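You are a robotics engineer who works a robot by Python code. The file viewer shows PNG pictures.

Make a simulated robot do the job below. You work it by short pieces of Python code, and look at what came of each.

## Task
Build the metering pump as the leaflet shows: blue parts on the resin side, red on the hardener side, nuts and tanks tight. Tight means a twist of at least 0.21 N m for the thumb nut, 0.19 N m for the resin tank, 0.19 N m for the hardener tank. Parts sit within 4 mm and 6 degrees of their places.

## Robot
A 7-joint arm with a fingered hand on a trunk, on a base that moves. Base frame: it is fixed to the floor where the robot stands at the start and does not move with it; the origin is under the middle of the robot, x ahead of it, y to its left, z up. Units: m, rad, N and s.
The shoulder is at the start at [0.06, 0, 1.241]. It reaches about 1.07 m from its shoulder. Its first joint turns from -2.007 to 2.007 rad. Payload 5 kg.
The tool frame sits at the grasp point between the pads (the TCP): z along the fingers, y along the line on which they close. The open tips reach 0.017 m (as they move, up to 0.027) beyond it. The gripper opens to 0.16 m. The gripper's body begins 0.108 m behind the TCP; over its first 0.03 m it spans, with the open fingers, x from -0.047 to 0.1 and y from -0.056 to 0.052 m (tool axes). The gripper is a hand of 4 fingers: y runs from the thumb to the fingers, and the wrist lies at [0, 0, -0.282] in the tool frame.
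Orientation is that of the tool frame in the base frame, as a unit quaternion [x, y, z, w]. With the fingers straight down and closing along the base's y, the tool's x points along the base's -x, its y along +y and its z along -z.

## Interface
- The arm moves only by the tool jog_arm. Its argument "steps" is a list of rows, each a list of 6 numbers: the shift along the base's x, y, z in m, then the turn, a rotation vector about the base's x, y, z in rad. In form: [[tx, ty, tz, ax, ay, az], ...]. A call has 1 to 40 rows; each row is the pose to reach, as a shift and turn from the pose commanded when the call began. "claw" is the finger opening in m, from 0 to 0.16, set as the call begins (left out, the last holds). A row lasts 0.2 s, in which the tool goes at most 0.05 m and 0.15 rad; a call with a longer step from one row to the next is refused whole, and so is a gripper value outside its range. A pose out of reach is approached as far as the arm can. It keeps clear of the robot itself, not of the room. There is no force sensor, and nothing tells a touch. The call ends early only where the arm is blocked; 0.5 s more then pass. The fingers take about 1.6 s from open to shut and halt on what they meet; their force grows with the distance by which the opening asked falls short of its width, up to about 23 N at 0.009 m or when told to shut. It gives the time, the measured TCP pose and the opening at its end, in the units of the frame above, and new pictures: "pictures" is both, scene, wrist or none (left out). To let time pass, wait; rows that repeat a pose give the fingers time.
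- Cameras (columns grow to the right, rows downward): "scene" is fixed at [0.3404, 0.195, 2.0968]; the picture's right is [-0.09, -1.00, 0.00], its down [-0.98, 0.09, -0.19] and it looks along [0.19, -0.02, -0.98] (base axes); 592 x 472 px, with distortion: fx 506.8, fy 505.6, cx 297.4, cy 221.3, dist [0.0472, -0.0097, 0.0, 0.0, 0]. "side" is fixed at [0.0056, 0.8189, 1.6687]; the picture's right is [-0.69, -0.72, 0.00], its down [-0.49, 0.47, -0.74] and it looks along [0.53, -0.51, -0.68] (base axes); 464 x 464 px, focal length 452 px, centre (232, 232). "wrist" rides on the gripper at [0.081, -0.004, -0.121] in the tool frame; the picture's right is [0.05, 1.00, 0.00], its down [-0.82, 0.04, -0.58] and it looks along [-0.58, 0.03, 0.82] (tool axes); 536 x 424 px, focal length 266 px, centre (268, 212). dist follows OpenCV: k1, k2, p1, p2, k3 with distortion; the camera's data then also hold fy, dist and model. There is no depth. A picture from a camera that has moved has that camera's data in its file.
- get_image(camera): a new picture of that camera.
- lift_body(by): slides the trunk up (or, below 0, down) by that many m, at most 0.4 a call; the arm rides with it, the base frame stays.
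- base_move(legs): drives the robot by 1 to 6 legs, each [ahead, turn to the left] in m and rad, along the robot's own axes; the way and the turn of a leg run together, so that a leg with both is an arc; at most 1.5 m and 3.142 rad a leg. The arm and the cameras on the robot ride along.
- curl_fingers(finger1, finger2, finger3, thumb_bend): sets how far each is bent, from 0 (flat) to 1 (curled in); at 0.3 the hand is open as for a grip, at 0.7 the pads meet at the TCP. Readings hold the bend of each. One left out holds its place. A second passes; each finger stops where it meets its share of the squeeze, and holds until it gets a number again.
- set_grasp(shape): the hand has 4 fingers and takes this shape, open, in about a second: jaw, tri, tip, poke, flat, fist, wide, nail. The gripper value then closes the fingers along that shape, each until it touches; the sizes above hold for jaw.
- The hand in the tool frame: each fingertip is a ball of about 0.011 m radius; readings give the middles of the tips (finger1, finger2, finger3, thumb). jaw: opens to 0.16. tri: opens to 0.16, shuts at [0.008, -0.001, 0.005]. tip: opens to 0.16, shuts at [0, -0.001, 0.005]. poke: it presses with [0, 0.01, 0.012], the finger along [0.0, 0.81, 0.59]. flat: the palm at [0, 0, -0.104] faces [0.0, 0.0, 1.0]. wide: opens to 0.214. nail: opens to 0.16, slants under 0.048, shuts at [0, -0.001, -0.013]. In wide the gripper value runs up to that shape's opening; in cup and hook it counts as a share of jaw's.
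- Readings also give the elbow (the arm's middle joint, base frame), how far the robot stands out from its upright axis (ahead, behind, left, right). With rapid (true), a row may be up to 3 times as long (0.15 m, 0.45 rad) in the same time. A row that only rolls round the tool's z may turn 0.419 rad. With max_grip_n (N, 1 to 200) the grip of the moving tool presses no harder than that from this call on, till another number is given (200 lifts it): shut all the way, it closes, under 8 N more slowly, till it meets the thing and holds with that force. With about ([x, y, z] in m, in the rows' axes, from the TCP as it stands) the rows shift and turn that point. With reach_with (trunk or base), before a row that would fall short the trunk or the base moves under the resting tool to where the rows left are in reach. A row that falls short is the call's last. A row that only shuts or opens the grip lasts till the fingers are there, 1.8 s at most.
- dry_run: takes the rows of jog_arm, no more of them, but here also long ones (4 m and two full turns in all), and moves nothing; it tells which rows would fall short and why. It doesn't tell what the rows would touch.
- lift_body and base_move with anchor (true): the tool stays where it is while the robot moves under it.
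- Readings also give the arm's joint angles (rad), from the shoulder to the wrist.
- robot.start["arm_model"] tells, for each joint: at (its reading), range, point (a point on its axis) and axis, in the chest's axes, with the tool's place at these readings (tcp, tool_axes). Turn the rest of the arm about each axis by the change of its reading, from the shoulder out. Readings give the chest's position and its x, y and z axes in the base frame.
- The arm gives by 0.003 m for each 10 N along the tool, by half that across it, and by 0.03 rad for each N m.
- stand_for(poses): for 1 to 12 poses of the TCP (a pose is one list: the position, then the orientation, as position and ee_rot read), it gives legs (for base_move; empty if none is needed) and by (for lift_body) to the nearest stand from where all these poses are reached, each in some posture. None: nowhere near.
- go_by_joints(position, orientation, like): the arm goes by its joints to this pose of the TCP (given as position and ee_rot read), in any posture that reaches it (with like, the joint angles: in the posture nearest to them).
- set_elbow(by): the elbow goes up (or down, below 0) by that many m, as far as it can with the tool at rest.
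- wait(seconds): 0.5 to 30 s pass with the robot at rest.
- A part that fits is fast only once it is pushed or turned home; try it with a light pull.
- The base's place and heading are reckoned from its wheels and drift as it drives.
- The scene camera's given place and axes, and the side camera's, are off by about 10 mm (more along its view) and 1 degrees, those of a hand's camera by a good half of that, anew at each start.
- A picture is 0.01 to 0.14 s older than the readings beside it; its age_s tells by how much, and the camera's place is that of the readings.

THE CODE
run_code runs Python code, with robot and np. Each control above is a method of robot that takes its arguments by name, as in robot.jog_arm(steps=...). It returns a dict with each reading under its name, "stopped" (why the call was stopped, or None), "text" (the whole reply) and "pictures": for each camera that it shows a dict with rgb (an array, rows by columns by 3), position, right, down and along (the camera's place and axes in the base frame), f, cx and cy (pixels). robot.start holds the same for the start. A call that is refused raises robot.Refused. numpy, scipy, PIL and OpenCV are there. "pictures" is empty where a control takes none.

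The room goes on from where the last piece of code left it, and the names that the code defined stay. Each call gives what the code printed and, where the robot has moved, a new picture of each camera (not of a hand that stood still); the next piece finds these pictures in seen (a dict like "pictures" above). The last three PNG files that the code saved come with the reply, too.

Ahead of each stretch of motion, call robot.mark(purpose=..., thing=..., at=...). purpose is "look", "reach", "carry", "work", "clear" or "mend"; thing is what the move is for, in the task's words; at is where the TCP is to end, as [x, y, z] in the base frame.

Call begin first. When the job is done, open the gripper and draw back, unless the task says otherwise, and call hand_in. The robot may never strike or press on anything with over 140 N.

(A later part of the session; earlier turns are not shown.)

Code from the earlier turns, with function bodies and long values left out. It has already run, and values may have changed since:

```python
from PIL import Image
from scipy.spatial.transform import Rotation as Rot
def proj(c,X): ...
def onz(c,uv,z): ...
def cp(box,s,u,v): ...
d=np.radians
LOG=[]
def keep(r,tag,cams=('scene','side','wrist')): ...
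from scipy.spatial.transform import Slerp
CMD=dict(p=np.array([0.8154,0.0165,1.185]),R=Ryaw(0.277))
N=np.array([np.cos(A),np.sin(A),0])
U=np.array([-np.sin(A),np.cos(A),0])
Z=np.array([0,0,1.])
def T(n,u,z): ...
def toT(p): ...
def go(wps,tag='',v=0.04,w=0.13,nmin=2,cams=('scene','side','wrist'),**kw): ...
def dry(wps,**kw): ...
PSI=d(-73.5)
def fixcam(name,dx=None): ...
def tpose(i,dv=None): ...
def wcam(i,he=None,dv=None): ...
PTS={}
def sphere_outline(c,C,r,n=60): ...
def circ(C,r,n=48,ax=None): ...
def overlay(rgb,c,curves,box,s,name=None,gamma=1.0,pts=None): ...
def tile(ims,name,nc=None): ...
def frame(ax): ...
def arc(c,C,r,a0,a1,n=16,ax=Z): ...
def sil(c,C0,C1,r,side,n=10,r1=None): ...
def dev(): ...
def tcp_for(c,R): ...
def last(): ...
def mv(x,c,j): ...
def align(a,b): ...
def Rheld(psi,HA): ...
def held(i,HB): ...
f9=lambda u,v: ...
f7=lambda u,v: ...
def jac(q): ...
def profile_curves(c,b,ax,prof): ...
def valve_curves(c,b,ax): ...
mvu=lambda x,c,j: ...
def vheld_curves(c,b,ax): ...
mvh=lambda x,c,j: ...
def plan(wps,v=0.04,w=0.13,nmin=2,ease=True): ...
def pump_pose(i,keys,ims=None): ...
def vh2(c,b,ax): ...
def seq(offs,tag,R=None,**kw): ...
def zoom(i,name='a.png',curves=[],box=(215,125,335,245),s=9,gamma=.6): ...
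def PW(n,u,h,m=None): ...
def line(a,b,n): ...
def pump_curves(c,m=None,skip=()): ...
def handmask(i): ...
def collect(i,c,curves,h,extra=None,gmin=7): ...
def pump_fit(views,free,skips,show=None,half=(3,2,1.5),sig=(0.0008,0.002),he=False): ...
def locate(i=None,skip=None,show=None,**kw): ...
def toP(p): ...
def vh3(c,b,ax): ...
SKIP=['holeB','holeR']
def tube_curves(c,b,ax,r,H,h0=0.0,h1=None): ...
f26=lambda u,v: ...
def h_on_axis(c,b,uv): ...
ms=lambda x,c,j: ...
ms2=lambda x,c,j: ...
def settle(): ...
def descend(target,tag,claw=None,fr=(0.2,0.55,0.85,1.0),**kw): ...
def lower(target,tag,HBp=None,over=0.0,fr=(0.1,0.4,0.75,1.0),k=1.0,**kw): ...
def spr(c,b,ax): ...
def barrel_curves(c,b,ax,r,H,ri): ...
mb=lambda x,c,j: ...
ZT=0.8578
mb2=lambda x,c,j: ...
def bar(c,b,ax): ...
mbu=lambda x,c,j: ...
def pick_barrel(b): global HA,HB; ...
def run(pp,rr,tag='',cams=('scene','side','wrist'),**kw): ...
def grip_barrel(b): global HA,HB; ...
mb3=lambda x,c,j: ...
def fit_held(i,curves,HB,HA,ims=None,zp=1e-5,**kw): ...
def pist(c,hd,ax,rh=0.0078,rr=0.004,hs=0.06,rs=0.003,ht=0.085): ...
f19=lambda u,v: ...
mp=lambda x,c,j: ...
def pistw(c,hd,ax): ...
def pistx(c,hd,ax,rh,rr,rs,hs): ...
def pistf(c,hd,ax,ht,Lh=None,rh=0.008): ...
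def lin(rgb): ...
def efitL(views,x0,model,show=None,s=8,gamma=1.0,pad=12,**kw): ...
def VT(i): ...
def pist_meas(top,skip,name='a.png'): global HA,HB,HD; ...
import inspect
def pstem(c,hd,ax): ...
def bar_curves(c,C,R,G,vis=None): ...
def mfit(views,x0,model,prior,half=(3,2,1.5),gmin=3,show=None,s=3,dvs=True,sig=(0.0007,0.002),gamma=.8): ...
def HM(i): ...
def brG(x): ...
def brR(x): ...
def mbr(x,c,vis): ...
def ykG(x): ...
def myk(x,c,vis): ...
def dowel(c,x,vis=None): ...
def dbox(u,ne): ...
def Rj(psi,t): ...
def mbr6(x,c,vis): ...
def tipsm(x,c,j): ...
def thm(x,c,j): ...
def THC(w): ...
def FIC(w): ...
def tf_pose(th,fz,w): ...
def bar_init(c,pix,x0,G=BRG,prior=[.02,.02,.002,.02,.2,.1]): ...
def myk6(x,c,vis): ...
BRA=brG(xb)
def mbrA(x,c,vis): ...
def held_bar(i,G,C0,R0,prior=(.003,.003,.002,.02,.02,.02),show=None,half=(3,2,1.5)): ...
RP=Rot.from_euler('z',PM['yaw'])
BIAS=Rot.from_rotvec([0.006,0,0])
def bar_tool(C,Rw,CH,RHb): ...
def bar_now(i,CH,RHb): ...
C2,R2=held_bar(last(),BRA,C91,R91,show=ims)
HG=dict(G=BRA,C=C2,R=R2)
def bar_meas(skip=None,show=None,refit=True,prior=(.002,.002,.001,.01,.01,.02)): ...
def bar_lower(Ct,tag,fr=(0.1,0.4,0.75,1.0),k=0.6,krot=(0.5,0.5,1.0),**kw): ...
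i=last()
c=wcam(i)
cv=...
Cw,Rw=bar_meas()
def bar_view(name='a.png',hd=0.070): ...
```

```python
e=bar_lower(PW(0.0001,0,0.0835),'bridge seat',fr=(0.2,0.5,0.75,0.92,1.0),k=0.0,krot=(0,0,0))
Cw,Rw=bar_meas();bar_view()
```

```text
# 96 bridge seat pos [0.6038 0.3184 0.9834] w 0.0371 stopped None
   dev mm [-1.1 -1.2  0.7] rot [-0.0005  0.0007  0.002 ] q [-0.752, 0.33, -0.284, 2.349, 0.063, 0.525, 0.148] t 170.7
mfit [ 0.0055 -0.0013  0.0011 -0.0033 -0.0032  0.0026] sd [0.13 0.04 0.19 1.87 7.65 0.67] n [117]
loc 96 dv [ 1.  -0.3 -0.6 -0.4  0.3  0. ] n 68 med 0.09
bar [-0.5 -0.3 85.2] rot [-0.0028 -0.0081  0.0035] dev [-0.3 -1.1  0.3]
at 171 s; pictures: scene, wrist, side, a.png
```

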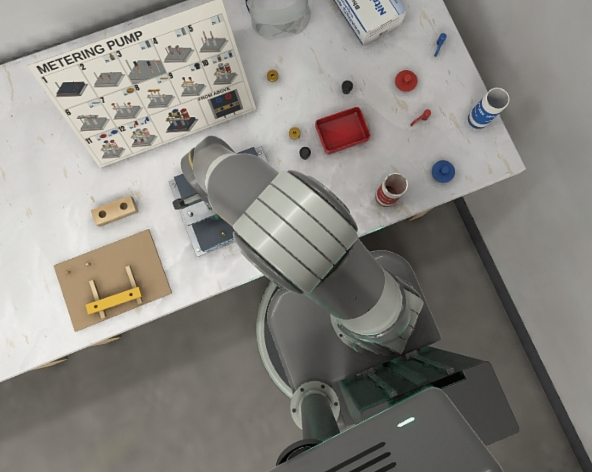

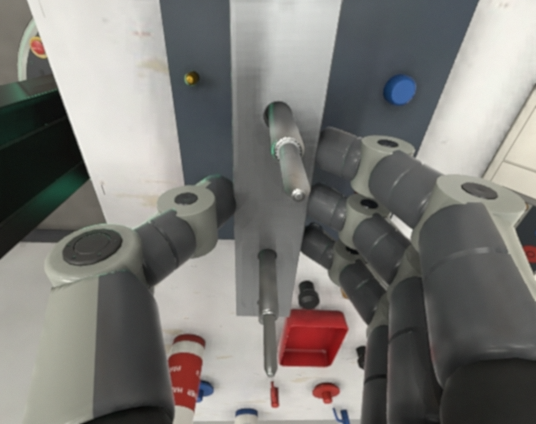

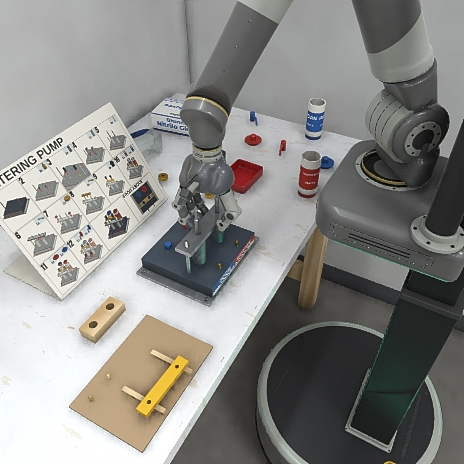

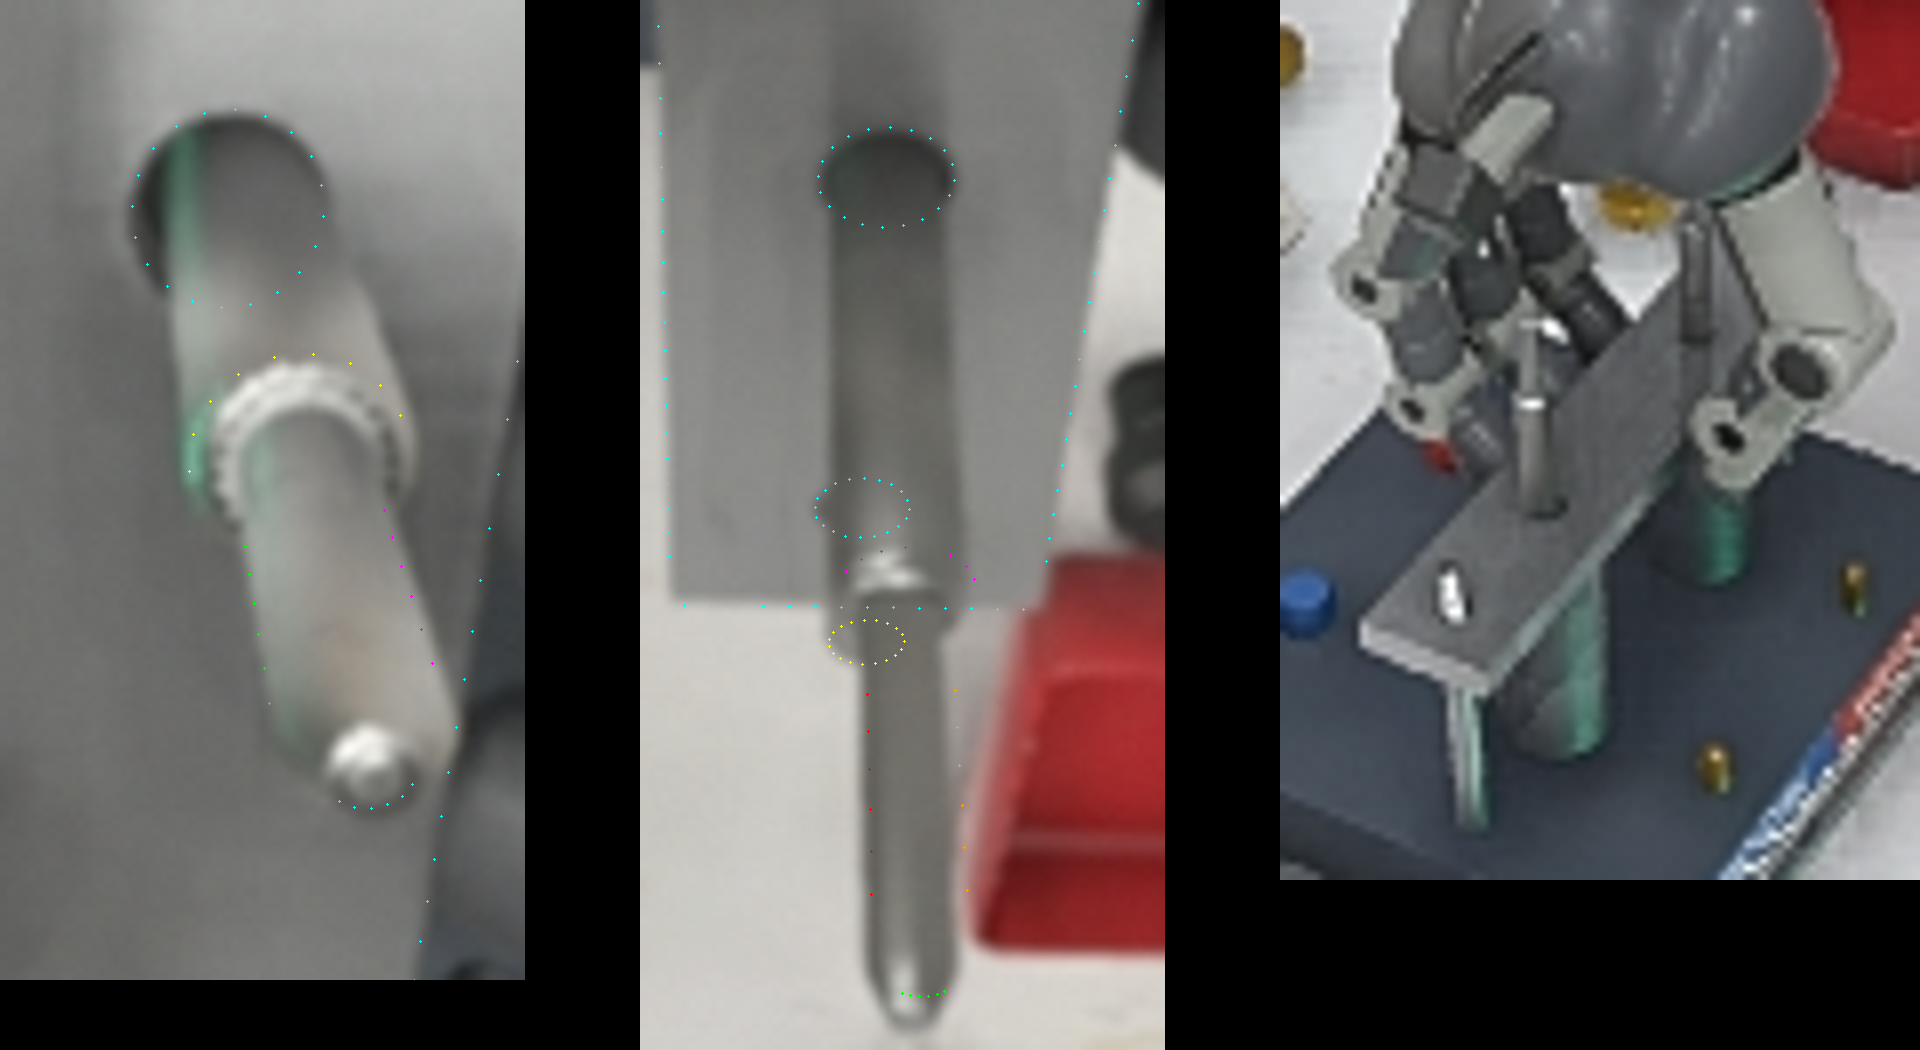

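```python
robot.mark(purpose='clear',thing='bridge',at=list(CMD['p']-U*0.11+Z*0.02))
r=robot.set_grasp(shape='tip');keep(r,'tip')
NUT2=T(0.8004,-0.0751,0.8716);NUT1=T(0.9666,-0.0785,0.8716)
R=Rj(PSI-d(30),d(-2));p0=CMD['p'].copy()
tgt=tcp_for(NUT2+Z*0.032,R)
robot.mark(purpose='reach',thing='first thumb nut',at=list(tcp_for(NUT2,R)))
wps=[(p0-U*0.06+Z*0.015,None),(p0-U*0.13+Z*0.02+N*0.005,None),(tgt+Z*0.04-N*0.015,R),(tgt,R)]
dry(wps)
e=go(wps,'nut2 hover',claw=0.05)
i=last();c=wcam(i);uv=proj(c,NUT2)
tile([zoom(i,None,[circ(NUT2,0.015),circ(NUT2-Z*0.0138,0.015)],box=(uv[0]-45,uv[1]-50,uv[0]+45,uv[1]+40),s=10,gamma=.8),zoom(i,None,[],box=(uv[0]-45,uv[1]-50,uv[0]+45,uv[1]+40),s=10,gamma=.8)],'a.png')
```

```text
# 97 tip pos [0.6041 0.3187 0.982 ] w 0.1591 stopped None
11 every row is in reach
fingertips at the last pose, as now bent (base frame): [[0.906, 0.157, 0.921], [0.872, 0.134, 0.905], [0.899, 0.097, 0.926], [0.702, 0.175, 0.901]]
# 98 nut2 hover pos [0.7883 0.1548 0.9087] w 0.0465 stopped None
   dev mm [-0.5 -0.5 -2.1] rot [-0.0027  0.0025  0.0002] q [-0.241, 0.663, -0.34, 2.072, 0.318, 0.517, -0.052] t 174.3
at 174 s; pictures: scene, wrist, side, a.png
```

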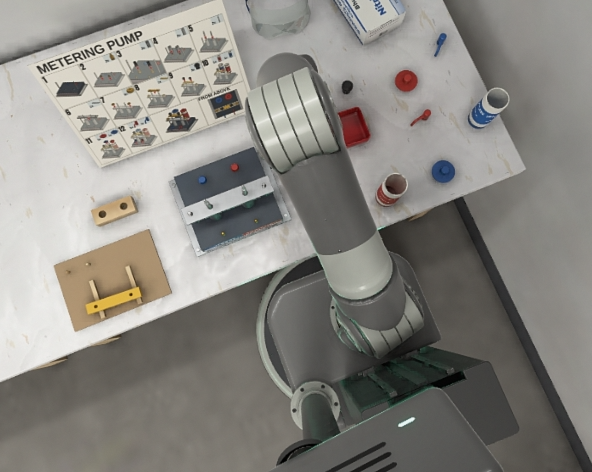

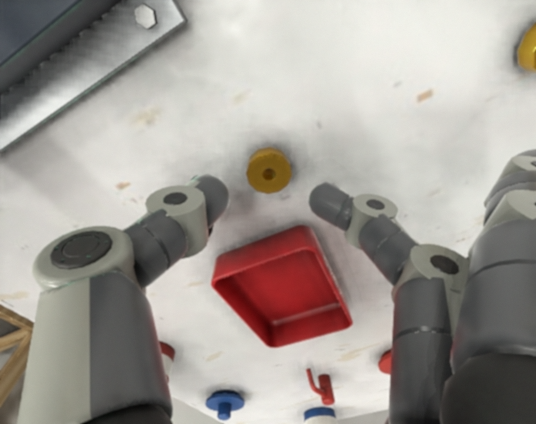

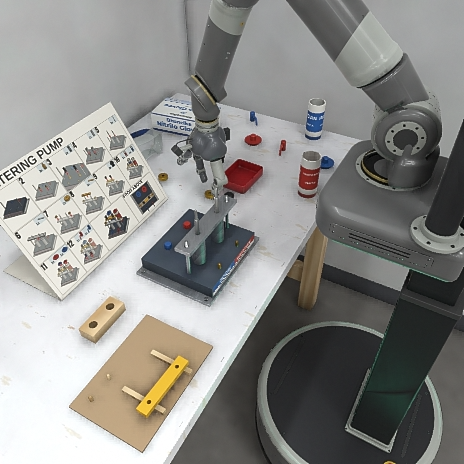

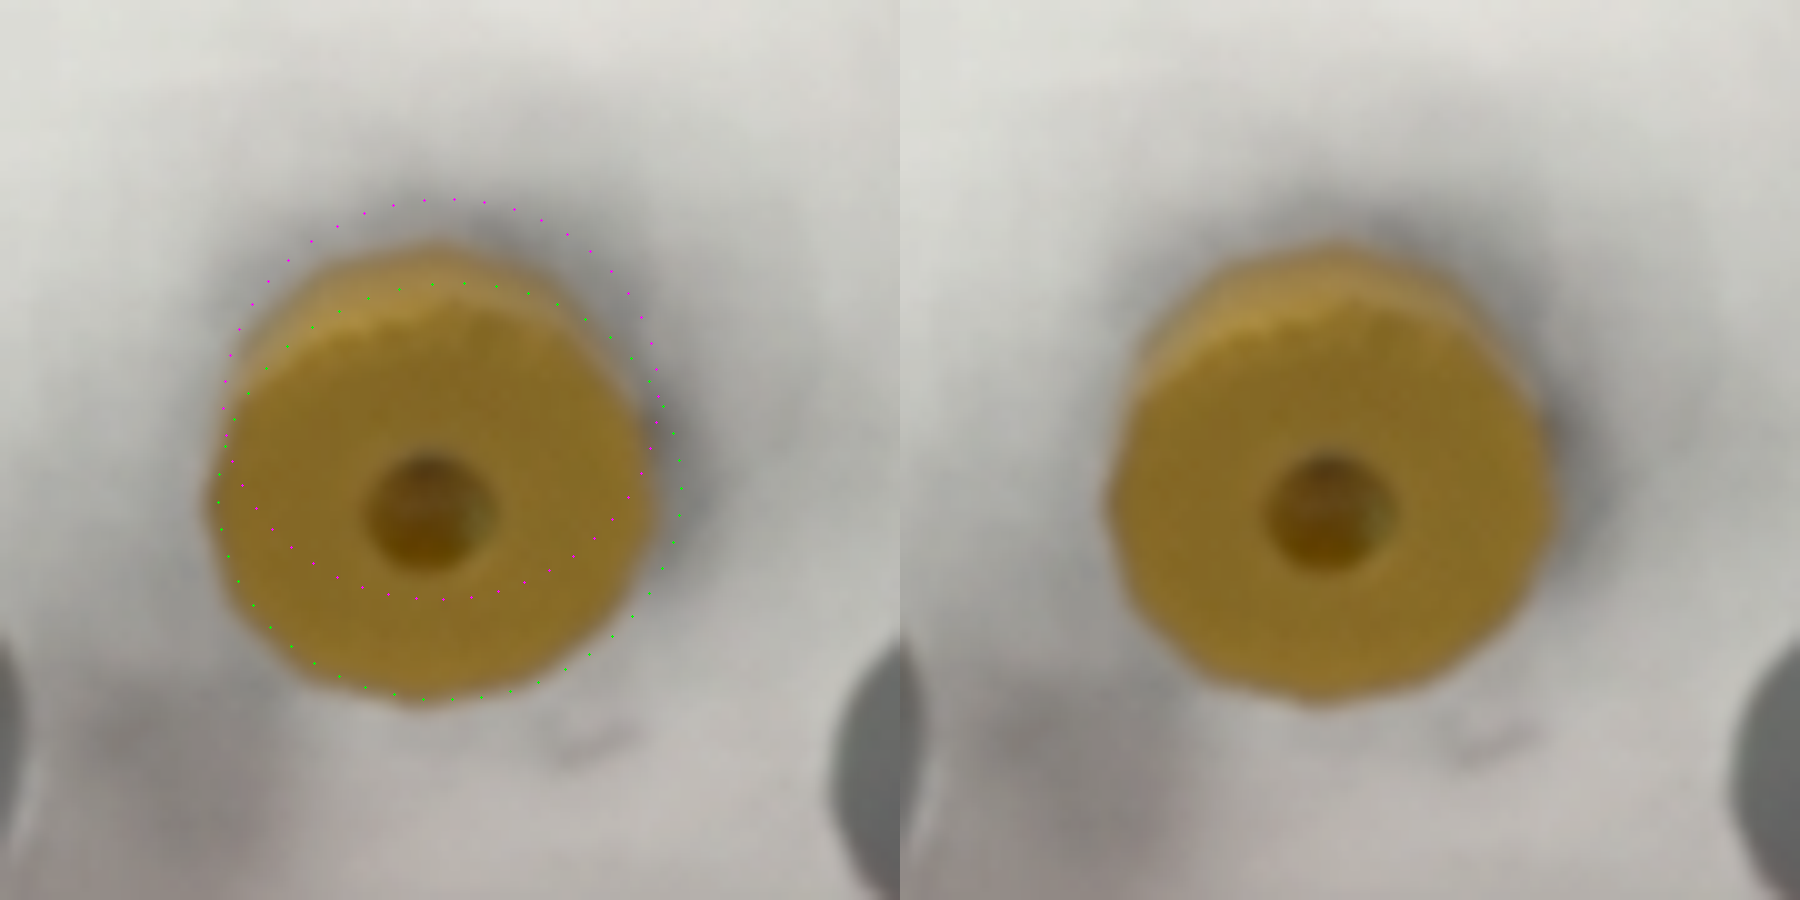

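```python
print(LOG[-1]['r']['fingertips'])
def nut_curves(c,C,ax,ph,r,h,rh,ref=None,vis=None):
    """C: centre of the top; 12-gon of corner radius r, phase ph from ref about ax"""
    ax=frame(ax);ref=np.array([1.,0,0]) if ref is None else np.array(ref,float);a=frame(ref-ax*(ref@ax));b=np.cross(ax,a);out={}
    t=ph+np.arange(13)*np.pi/6;P=C+r*(np.outer(np.cos(t),a)+np.outer(np.sin(t),b));s=np.linspace(0.12,0.88,5)[:,None];ks=[]
    for k in range(12):
        out['t%d'%k]=P[k]*(1-s)+P[k+1]*s;out['b%d'%k]=out['t%d'%k]-ax*h;ks.append('t%d'%k)
        mid=(P[k]+P[k+1])/2
        if frame(mid-C)@frame(c['position']-mid)>0.15: ks.append('b%d'%k)
    out['h']=circ(C,rh,20,ax);ks.append('h')
    return {k:out[k] for k in (ks if vis is None else vis)}
i=last();c=wcam(i);uv=proj(c,NUT2);box=(int(round(uv[0]-45)),int(round(uv[1]-50)))
C0=onz(c,cp(box,10,430,513),0.8716);k0=onz(c,cp(box,10,203,508),0.8716)-C0;ph=np.arctan2(k0[1],k0[0])%(np.pi/6);print(toT(C0),np.linalg.norm(k0),ph)
ims=[]
xn=mfit([(98,'wrist'),(78,'wrist'),(79,'wrist'),(76,'wrist'),(69,'wrist'),(68,'wrist')],[*C0,ph,0.0148,0.011,0.0043],lambda x,c,v:nut_curves(c,x[:3],Z,x[3],x[4],x[5],x[6],vis=v),[.003,.003,.004,.1,.002,.004,.001],show=ims,s=9,half=(2,1.5,1.5))
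print(toT(xn[:3]));tile(ims,'a.png',3)
```

```text
[[0.0301, 0.1193, -0.0102], [-0.0001, 0.032, 0.0061], [-0.0301, 0.1236, -0.0149], [0.001, -0.0376, 0.0044]]
[ 0.7989 -0.0752  0.8716] 0.014697404138784304 0.2983498911176573
mfit [0.7878 0.156  0.8732 0.295  0.0149 0.01   0.0041] sd [ 0.59  0.74  0.87 20.46  0.1   0.23  0.09] n [93, 93, 91, 97, 0, 0]
Traceback (most recent call last):
  File "code123", line 15, in <module>
    xn=mfit([(98,'wrist'),(78,'wrist'),(79,'wrist'),(76,'wrist'),(69,'wrist'),(68,'wrist')],[*C0,ph,0.0148,0.011,0.0043],lambda x,c,v:nut_curves(c,x[:3],Z,x[3],x[4],x[5],x[6],vis=v),[.003,.003,.004,.1,.002,.004,.001],show=ims,s=9,half=(2,1.5,1.5))
  File "code98", line 57, in mfit
    lo=np.maximum(uv.min(0)-12,0);hi=np.minimum(uv.max(0)+12,rgb.shape[1::-1]);show.append(overlay(rgb,c,[X],(*lo,*hi),s,gamma=gamma))
                  ~~~~~~^^^
ValueError: zero-size array to reduction operation minimum which has no identity
at 174 s; pictures: none, as the robot has not moved
```

```python
ims=[]
xn=mfit([(98,'wrist'),(78,'wrist'),(79,'wrist'),(76,'wrist')],[*C0,ph,0.0148,0.011,0.0043],lambda x,c,v:nut_curves(c,x[:3],Z,x[3],x[4],x[5],x[6],vis=v),[.003,.003,.004,.1,.002,.004,.001],show=ims,s=9,half=(2,1.5,1.5))
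print(toT(xn[:3]))
for k in (69,70,71,59,60):
    c=wcam(k)
    for P in (NUT2,NUT1):
        uv=proj(c,P)
        if 15<uv[0]<520 and 15<uv[1]<410: ims.append(zoom(k,None,[],box=(uv[0]-18,uv[1]-20,uv[0]+18,uv[1]+16),s=14,gamma=.8));print(k,uv)
for P in (NUT2,NUT1):
    uv=proj(fixcam('side'),P);ims.append(overlay(LOG[91]['pics']['side']['rgb'],fixcam('side'),[],(uv[0]-12,uv[1]-12,uv[0]+12,uv[1]+12),20))
tile(ims,'a.png',3)
```

```text
mfit [0.7878 0.156  0.8732 0.295  0.0149 0.01   0.0041] sd [ 0.59  0.74  0.87 20.46  0.1   0.23  0.09] n [93, 93, 91, 97]
[ 0.7997 -0.0742  0.8732]
69 [357.539  246.2256]
69 [470.8664 239.7111]
70 [267.5117 369.5977]
70 [352.1988 367.1833]
71 [268.9943 402.7958]
71 [361.2238 399.0994]
59 [266.8708 383.2513]
59 [346.8402 380.6314]
Traceback (most recent call last):
  File "code124", line 10, in <module>
    uv=proj(fixcam('side'),P);ims.append(overlay(LOG[91]['pics']['side']['rgb'],fixcam('side'),[],(uv[0]-12,uv[1]-12,uv[0]+12,uv[1]+12),20))
            ~~~~~~^^^^^^^^
  File "code12", line 29, in fixcam
    c={k:v for k,v in P[name].items() if k!='rgb'};M=(Rot.from_rotvec(dx[3:]).as_matrix()@camR(c).T).T
                      ~^^^^^^
IndexError: only integers, slices (`:`), ellipsis (`...`), numpy.newaxis (`None`) and integer or boolean arrays are valid indices
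at 174 s; pictures: none, as the robot has not moved
```

```python
P={n:LOG[0]['pics'][n] for n in LOG[0]['pics']}
print(P.keys(),[ (P[n]['position'],LOG[98]['pics'][n]['position']) for n in ('side','scene')])
# names that helpers rely on
gl=set()
for k,v in list(globals().items()):
    if inspect.isfunction(v):
        cs=[v.__code__]
        while cs:
            co=cs.pop();gl|=set(co.co_names);cs+=[q for q in co.co_consts if hasattr(q,'co_names')]
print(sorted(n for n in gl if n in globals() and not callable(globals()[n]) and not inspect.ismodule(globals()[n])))
for Q in (NUT2,NUT1):
    uv=proj(fixcam('side'),Q);ims.append(overlay(LOG[91]['pics']['side']['rgb'],fixcam('side'),[],(uv[0]-12,uv[1]-12,uv[0]+12,uv[1]+12),20))
tile(ims[:6]+ims[8:10]+ims[-2:],'a.png',4)
```

```text
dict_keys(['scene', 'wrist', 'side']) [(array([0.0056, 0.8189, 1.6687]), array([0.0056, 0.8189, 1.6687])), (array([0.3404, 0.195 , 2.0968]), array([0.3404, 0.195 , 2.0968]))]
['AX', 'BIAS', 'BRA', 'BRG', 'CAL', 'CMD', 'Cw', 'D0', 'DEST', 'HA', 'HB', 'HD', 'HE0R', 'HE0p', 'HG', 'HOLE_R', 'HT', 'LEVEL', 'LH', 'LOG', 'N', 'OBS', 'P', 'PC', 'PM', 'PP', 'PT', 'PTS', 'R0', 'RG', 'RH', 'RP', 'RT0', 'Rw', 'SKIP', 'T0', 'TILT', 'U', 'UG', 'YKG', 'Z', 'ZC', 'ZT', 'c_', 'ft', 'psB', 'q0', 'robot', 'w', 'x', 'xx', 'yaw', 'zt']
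at 174 s; pictures: none, as the robot has not moved
```

```python
tile(ims[:3]+ims[4:8]+ims[-2:],'a.png',3)
```

```text
at 174 s; pictures: a.png
```

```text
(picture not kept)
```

```python
def knob_curves(c,C,rs,rc,hb,vis=None,ax=Z):
    """C: centre of the ball; shank radius rc, its foot hb below C"""
    o=sphere_outline(c,C,rs,48)[:-1];dn=proj(c,C-ax*0.02)-proj(c,C);dn/=np.linalg.norm(dn);uv=proj(c,o)-proj(c,C);k=np.argmax(-uv@dn)
    out={'s':o[np.arange(k-16,k+17)%47],'f':arc(c,C-ax*hb,rc,-80,80,10,ax),'l':sil(c,C-ax*(hb-0.001),C-ax*(hb-0.007),rc,1,4),'r':sil(c,C-ax*(hb-0.001),C-ax*(hb-0.007),rc,-1,4)}
    return out
ims=[]
for k in (78,69,94,96,97,64):
    c=wcam(k);uv=proj(c,PTS['kn2']-Z*0.012);ims.append(zoom(k,None,[],box=(uv[0]-22,uv[1]-22,uv[0]+22,uv[1]+22),s=12,gamma=.5))
tile(ims,'a.png',3)
ims=[]
xk2=mfit([(78,'wrist'),(69,'wrist'),(64,'wrist'),(76,'wrist'),(0,'side'),(0,'scene')],[*(PTS['kn2']-Z*0.002),0.012,0.009,0.024],lambda x,c,v:knob_curves(c,x[:3],x[3],x[4],x[5]),[.005,.005,.005,.003,.003,.005],show=ims,s=9,half=(3,2,1.5),gamma=.6)
print(toT(xk2[:3]));tile(ims,'b.png',3)
```

```text
mfit [0.7314 0.1344 0.8788 0.0144 0.0109 0.0216] sd [0.4  0.33 0.65 0.1  0.15 0.39] n [51, 51, 20, 51, 49, 51]
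[ 0.7394 -0.0788  0.8788]
at 174 s; pictures: a.png, b.png
```

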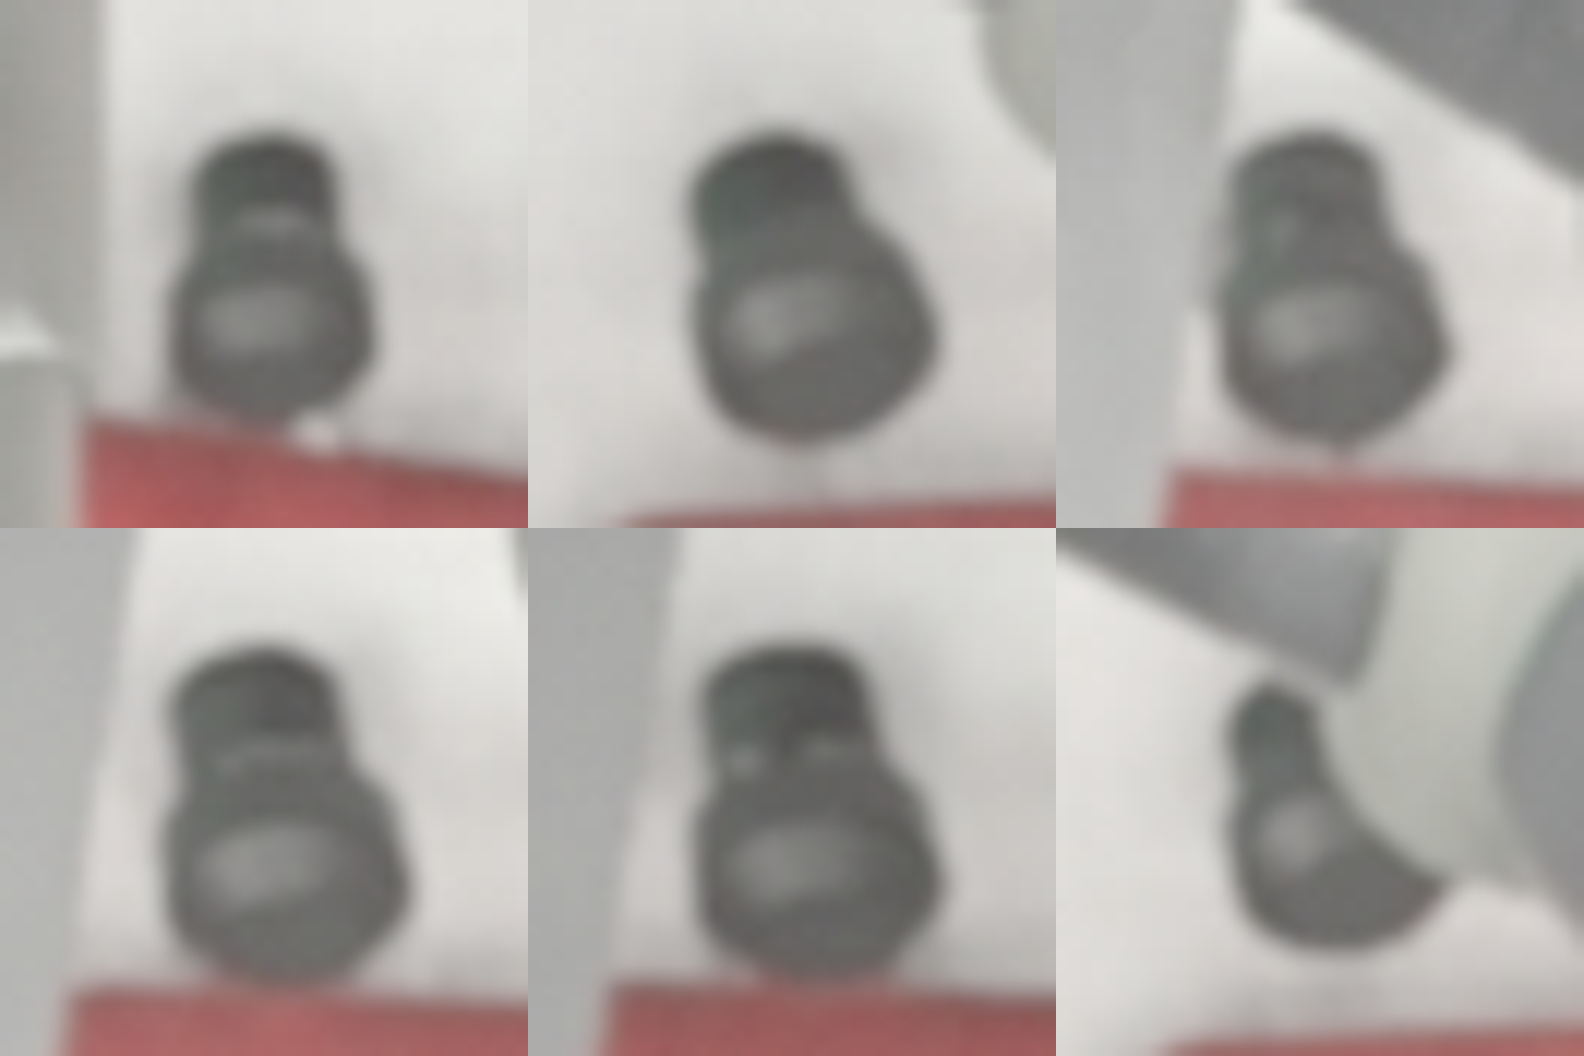

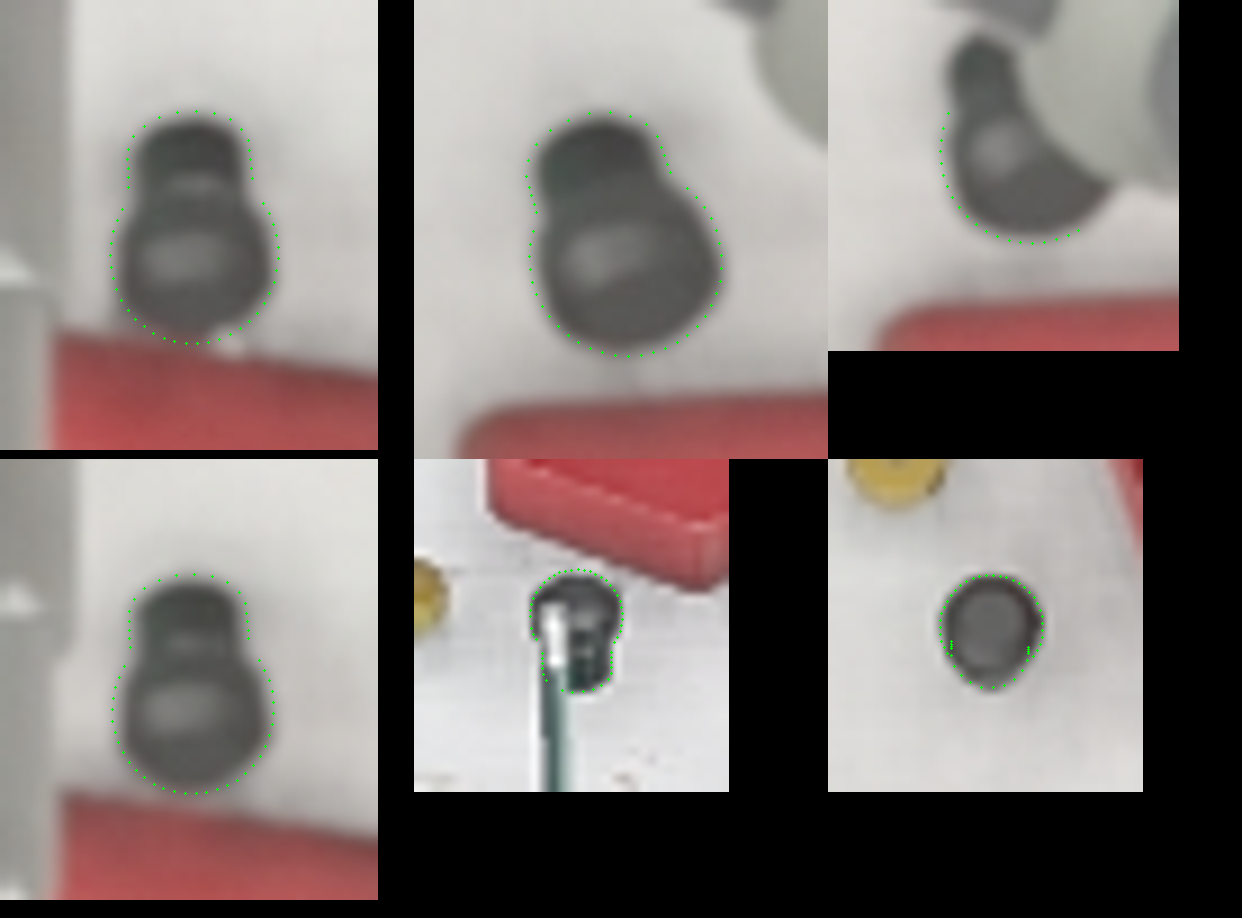

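```python
c=wcam(98)
print('tray corners',[toT(onz(c,uv,0.882)).round(3) for uv in ((308,233),(212,283),(352,322))])
NG=dict(r=0.0149,h=0.010,rh=0.0041)
def mnut(x,c,v): return nut_curves(c,x[:3],Z,x[3],NG['r'],NG['h'],NG['rh'],vis=v)
xn=mfit([(98,'wrist')],[*C0[:2],0.8725,0.295],mnut,[.003,.003,.0003,.1],dvs=False);print(toT(xn[:3]))
psN=xn[3]-d(90)-d(30)-d(15);print(np.degrees(psN))
R=Rj(psN,d(-1));PCN=np.array([0.0008,-0.0008,0.0067])
tg=np.r_[xn[:2],ZT+0.0168]-R.apply(PCN)
print('idle',[toT(tg+R.apply(v)).round(3) for v in ([-0.03,0.095,0.006],[0.03,0.095,0.006])],'tcp',toT(tg))
p,Rm=tpose(last());dl=tg-p+settle();p0=CMD['p'].copy()
rr=Slerp([0,1],Rot.concatenate([CMD['R'],R]))([0.45,0.9,1,1])
e=run(np.array([p0+dl*[1,1,f] for f in (0.15,0.5,0.85,1.0)]),rr,'nut2 down',claw=0.04)
ims=[];xn=mfit([(last(),'wrist')],xn,mnut,[.003,.003,.002,.1],dvs=False,show=ims,s=9);print(toT(xn[:3]),e['r']['fingertips'])
p,Rm=tpose(last());print('nut in tool',Rm.inv().apply(xn[:3]-p));tile(ims,'a.png')
```

```text
tray corners [array([ 0.805, -0.125,  0.882]), array([ 0.715, -0.137,  0.882]), array([ 0.8  , -0.251,  0.882])]
mfit [0.7874 0.1552 0.8727 0.2843] sd [ 0.07  0.14  0.26 23.91] n [94]
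[ 0.7991 -0.0749  0.8727]
-118.70988415026774
idle [array([ 0.845, -0.165,  0.877]), array([ 0.887, -0.122,  0.877])] tcp [ 0.799  -0.0759  0.8813]
# 99 nut2 down pos [0.7891 0.1545 0.8811] w 0.0391 stopped None
   dev mm [ 0.9  0.3 -1.2] rot [ 0.0015 -0.0004 -0.0019] q [-0.258, 0.742, -0.368, 2.047, 0.456, 0.506, 0.098] t 175.6
mfit [0.788  0.1558 0.8724 0.2955] sd [ 0.12  0.24  0.41 24.91] n [86]
[ 0.7998 -0.0744  0.8724] [[0.0296, 0.125, -0.0146], [-0.0002, 0.0301, 0.0056], [-0.0302, 0.1233, -0.013], [-0.0008, -0.0317, 0.0045]]
nut in tool [ 0.0013 -0.0018  0.0086]
at 176 s; pictures: scene, wrist, side, a.png
```

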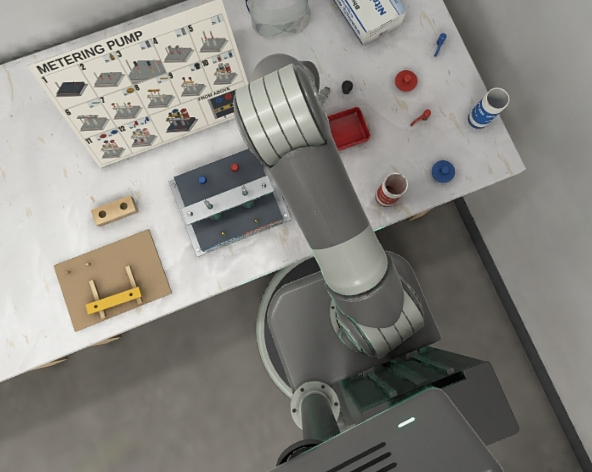

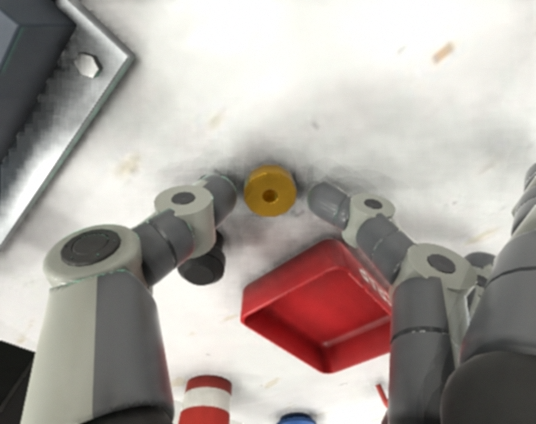

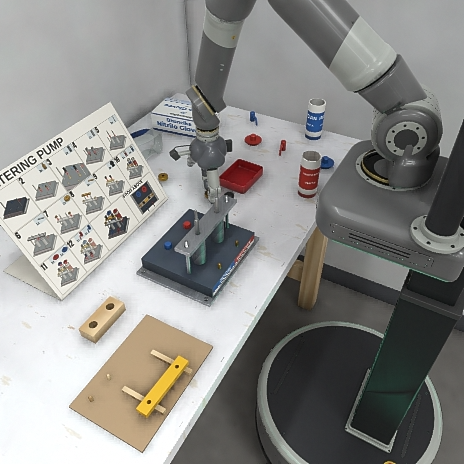

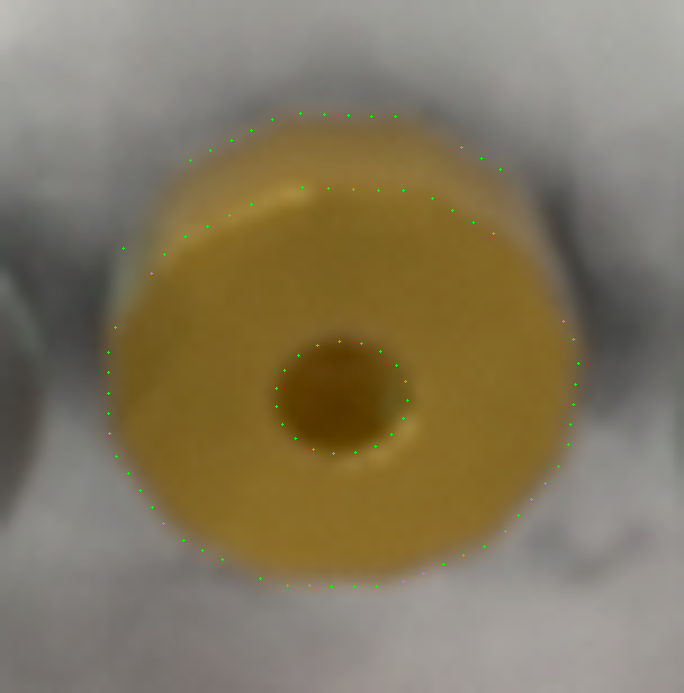

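```python
o=CMD['R'].apply([0.0004,-0.0008,0])*[1,1,0]-Z*0.002
e=seq([o,o],'nut2 sink')
p,Rm=tpose(last());xn=mfit([(last(),'wrist')],xn,mnut,[.003,.003,.002,.1],dvs=False);print('nut in tool',Rm.inv().apply(xn[:3]-p))
e=seq([Z*0],'nut2 grip',claw=0.0,max_grip_n=7)
ims=[];xn=mfit([(last(),'wrist')],xn,mnut,[.003,.003,.002,.1],dvs=False,show=ims,s=9);print(toT(xn[:3]),e['r']['fingertips'])
p,Rm=tpose(last());print('nut in tool',Rm.inv().apply(xn[:3]-p));zoom(last(),'a.png',[],box=(200,135,340,235),s=9,gamma=.8);
```

```text
# 100 nut2 sink pos [0.7877 0.1538 0.8793] w 0.0393 stopped None
   dev mm [-0.  -1.1 -1. ] rot [ 0.0015 -0.0004 -0.0019] q [-0.258, 0.744, -0.365, 2.051, 0.459, 0.499, 0.098] t 176.3
mfit [0.7875 0.1556 0.8722 0.2839] sd [ 0.11  0.23  0.38 23.06] n [90]
nut in tool [ 0.0015 -0.0008  0.0073]
# 101 nut2 grip pos [0.7877 0.1539 0.8793] w 0.0242 stopped None
   dev mm [-0. -1. -1.] rot [ 0.0015 -0.0004 -0.0019] q [-0.257, 0.744, -0.365, 2.051, 0.459, 0.501, 0.098] t 177.8
mfit [0.7874 0.1554 0.872  0.2927] sd [ 0.14  0.27  0.48 29.26] n [73]
[ 0.7991 -0.0747  0.872 ] [[0.0301, 0.1119, -0.0056], [0.0002, 0.0221, 0.0061], [-0.0301, 0.1062, 0.0005], [-0.0006, -0.0262, 0.0038]]
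nut in tool [ 0.0012 -0.0007  0.0076]
at 178 s; pictures: scene, wrist, side, a.png
```

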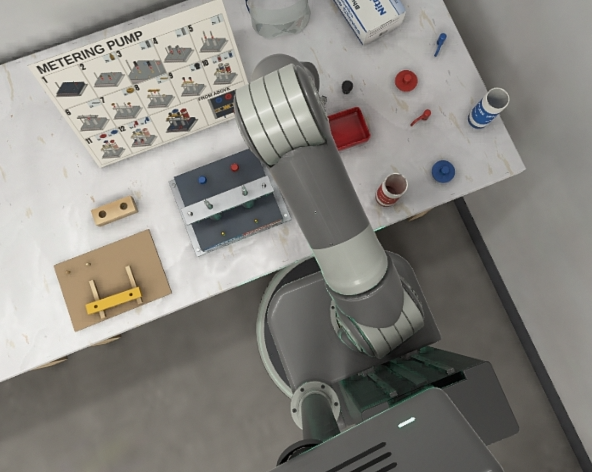

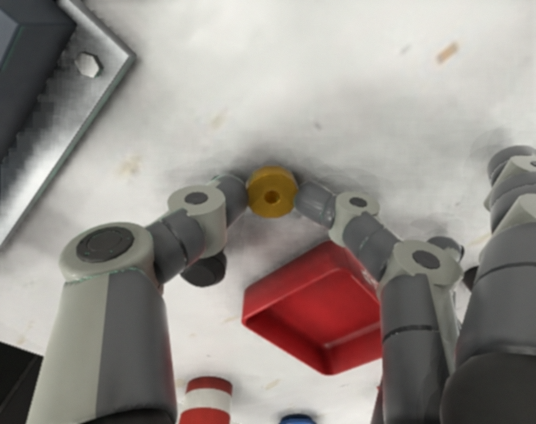

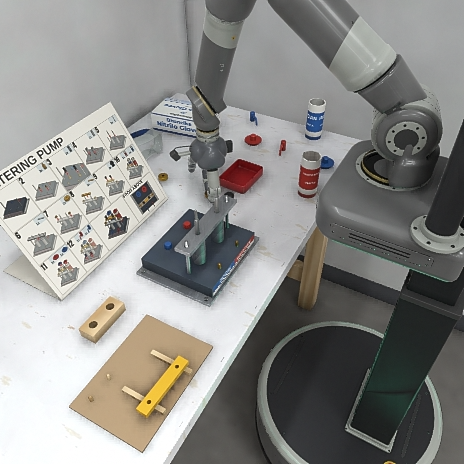

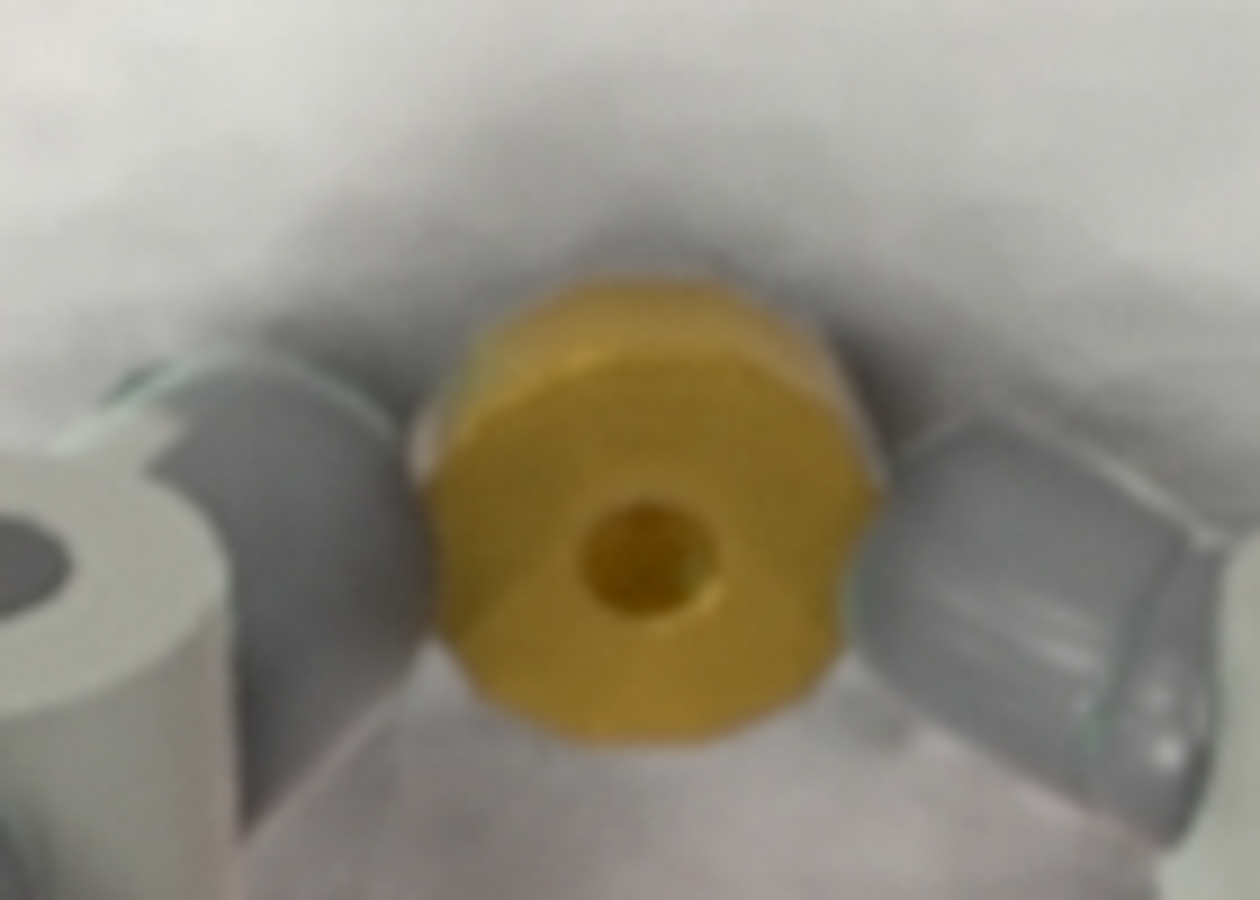

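```python
def nut_held(i,x0,show=None,prior=(.002,.002,.002,.1,.05,.05),half=(3,2,1.5)):
    m=lambda x,c,v:nut_curves(c,x[:3],[x[4],x[5],-1],x[3],NG['r'],NG['h'],NG['rh'],vis=v)
    return mfit([(i,'tool')],x0,m,prior,dvs=False,show=show,s=9,half=half)
p,Rm=tpose(last());a_=Rm.inv().apply(Z)
nh0=nut_held(last(),[*Rm.inv().apply(xn[:3]-p),d(15),a_[0],a_[1]],prior=(.002,.002,.002,.1,.002,.002))
robot.mark(purpose='carry',thing='first thumb nut to the right tie rod',at=list(PW(0,-0.0882,0.115)))
e=seq([Z*0.001,Z*0.006,Z*0.014,Z*0.025],'nut2 lift',max_grip_n=10)
ims=[];nh=nut_held(last(),nh0,ims);print(e['r']['fingertips'])
tile([zoom(last()-1,None,[],box=(225,150,315,230),s=9,gamma=.8),zoom(last(),None,[],box=(225,150,315,230),s=9,gamma=.8)]+ims,'a.png',2)
```

```text
mfit [ 0.0012 -0.0007  0.0076  0.2718  0.002   0.0162] sd [ 0.29  0.1   0.48 29.11  1.99  1.99] n [73]
# 102 nut2 lift pos [0.7868 0.1551 0.9048] w 0.0234 stopped None
   dev mm [-0.9  0.2 -0.5] rot [ 0.0015 -0.0004 -0.0019] q [-0.291, 0.691, -0.405, 2.063, 0.412, 0.552, 0.115] t 179.1
mfit [ 0.0011 -0.0004  0.0081  0.3118  0.0525  0.0228] sd [ 0.26  0.09  0.47 25.18 13.42 16.67] n [69]
[[0.0302, 0.0951, 0.0035], [0.0002, 0.0221, 0.0061], [-0.0299, 0.1022, 0.0021], [-0.0007, -0.0248, 0.0039]]
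at 179 s; pictures: scene, wrist, side, a.png
```

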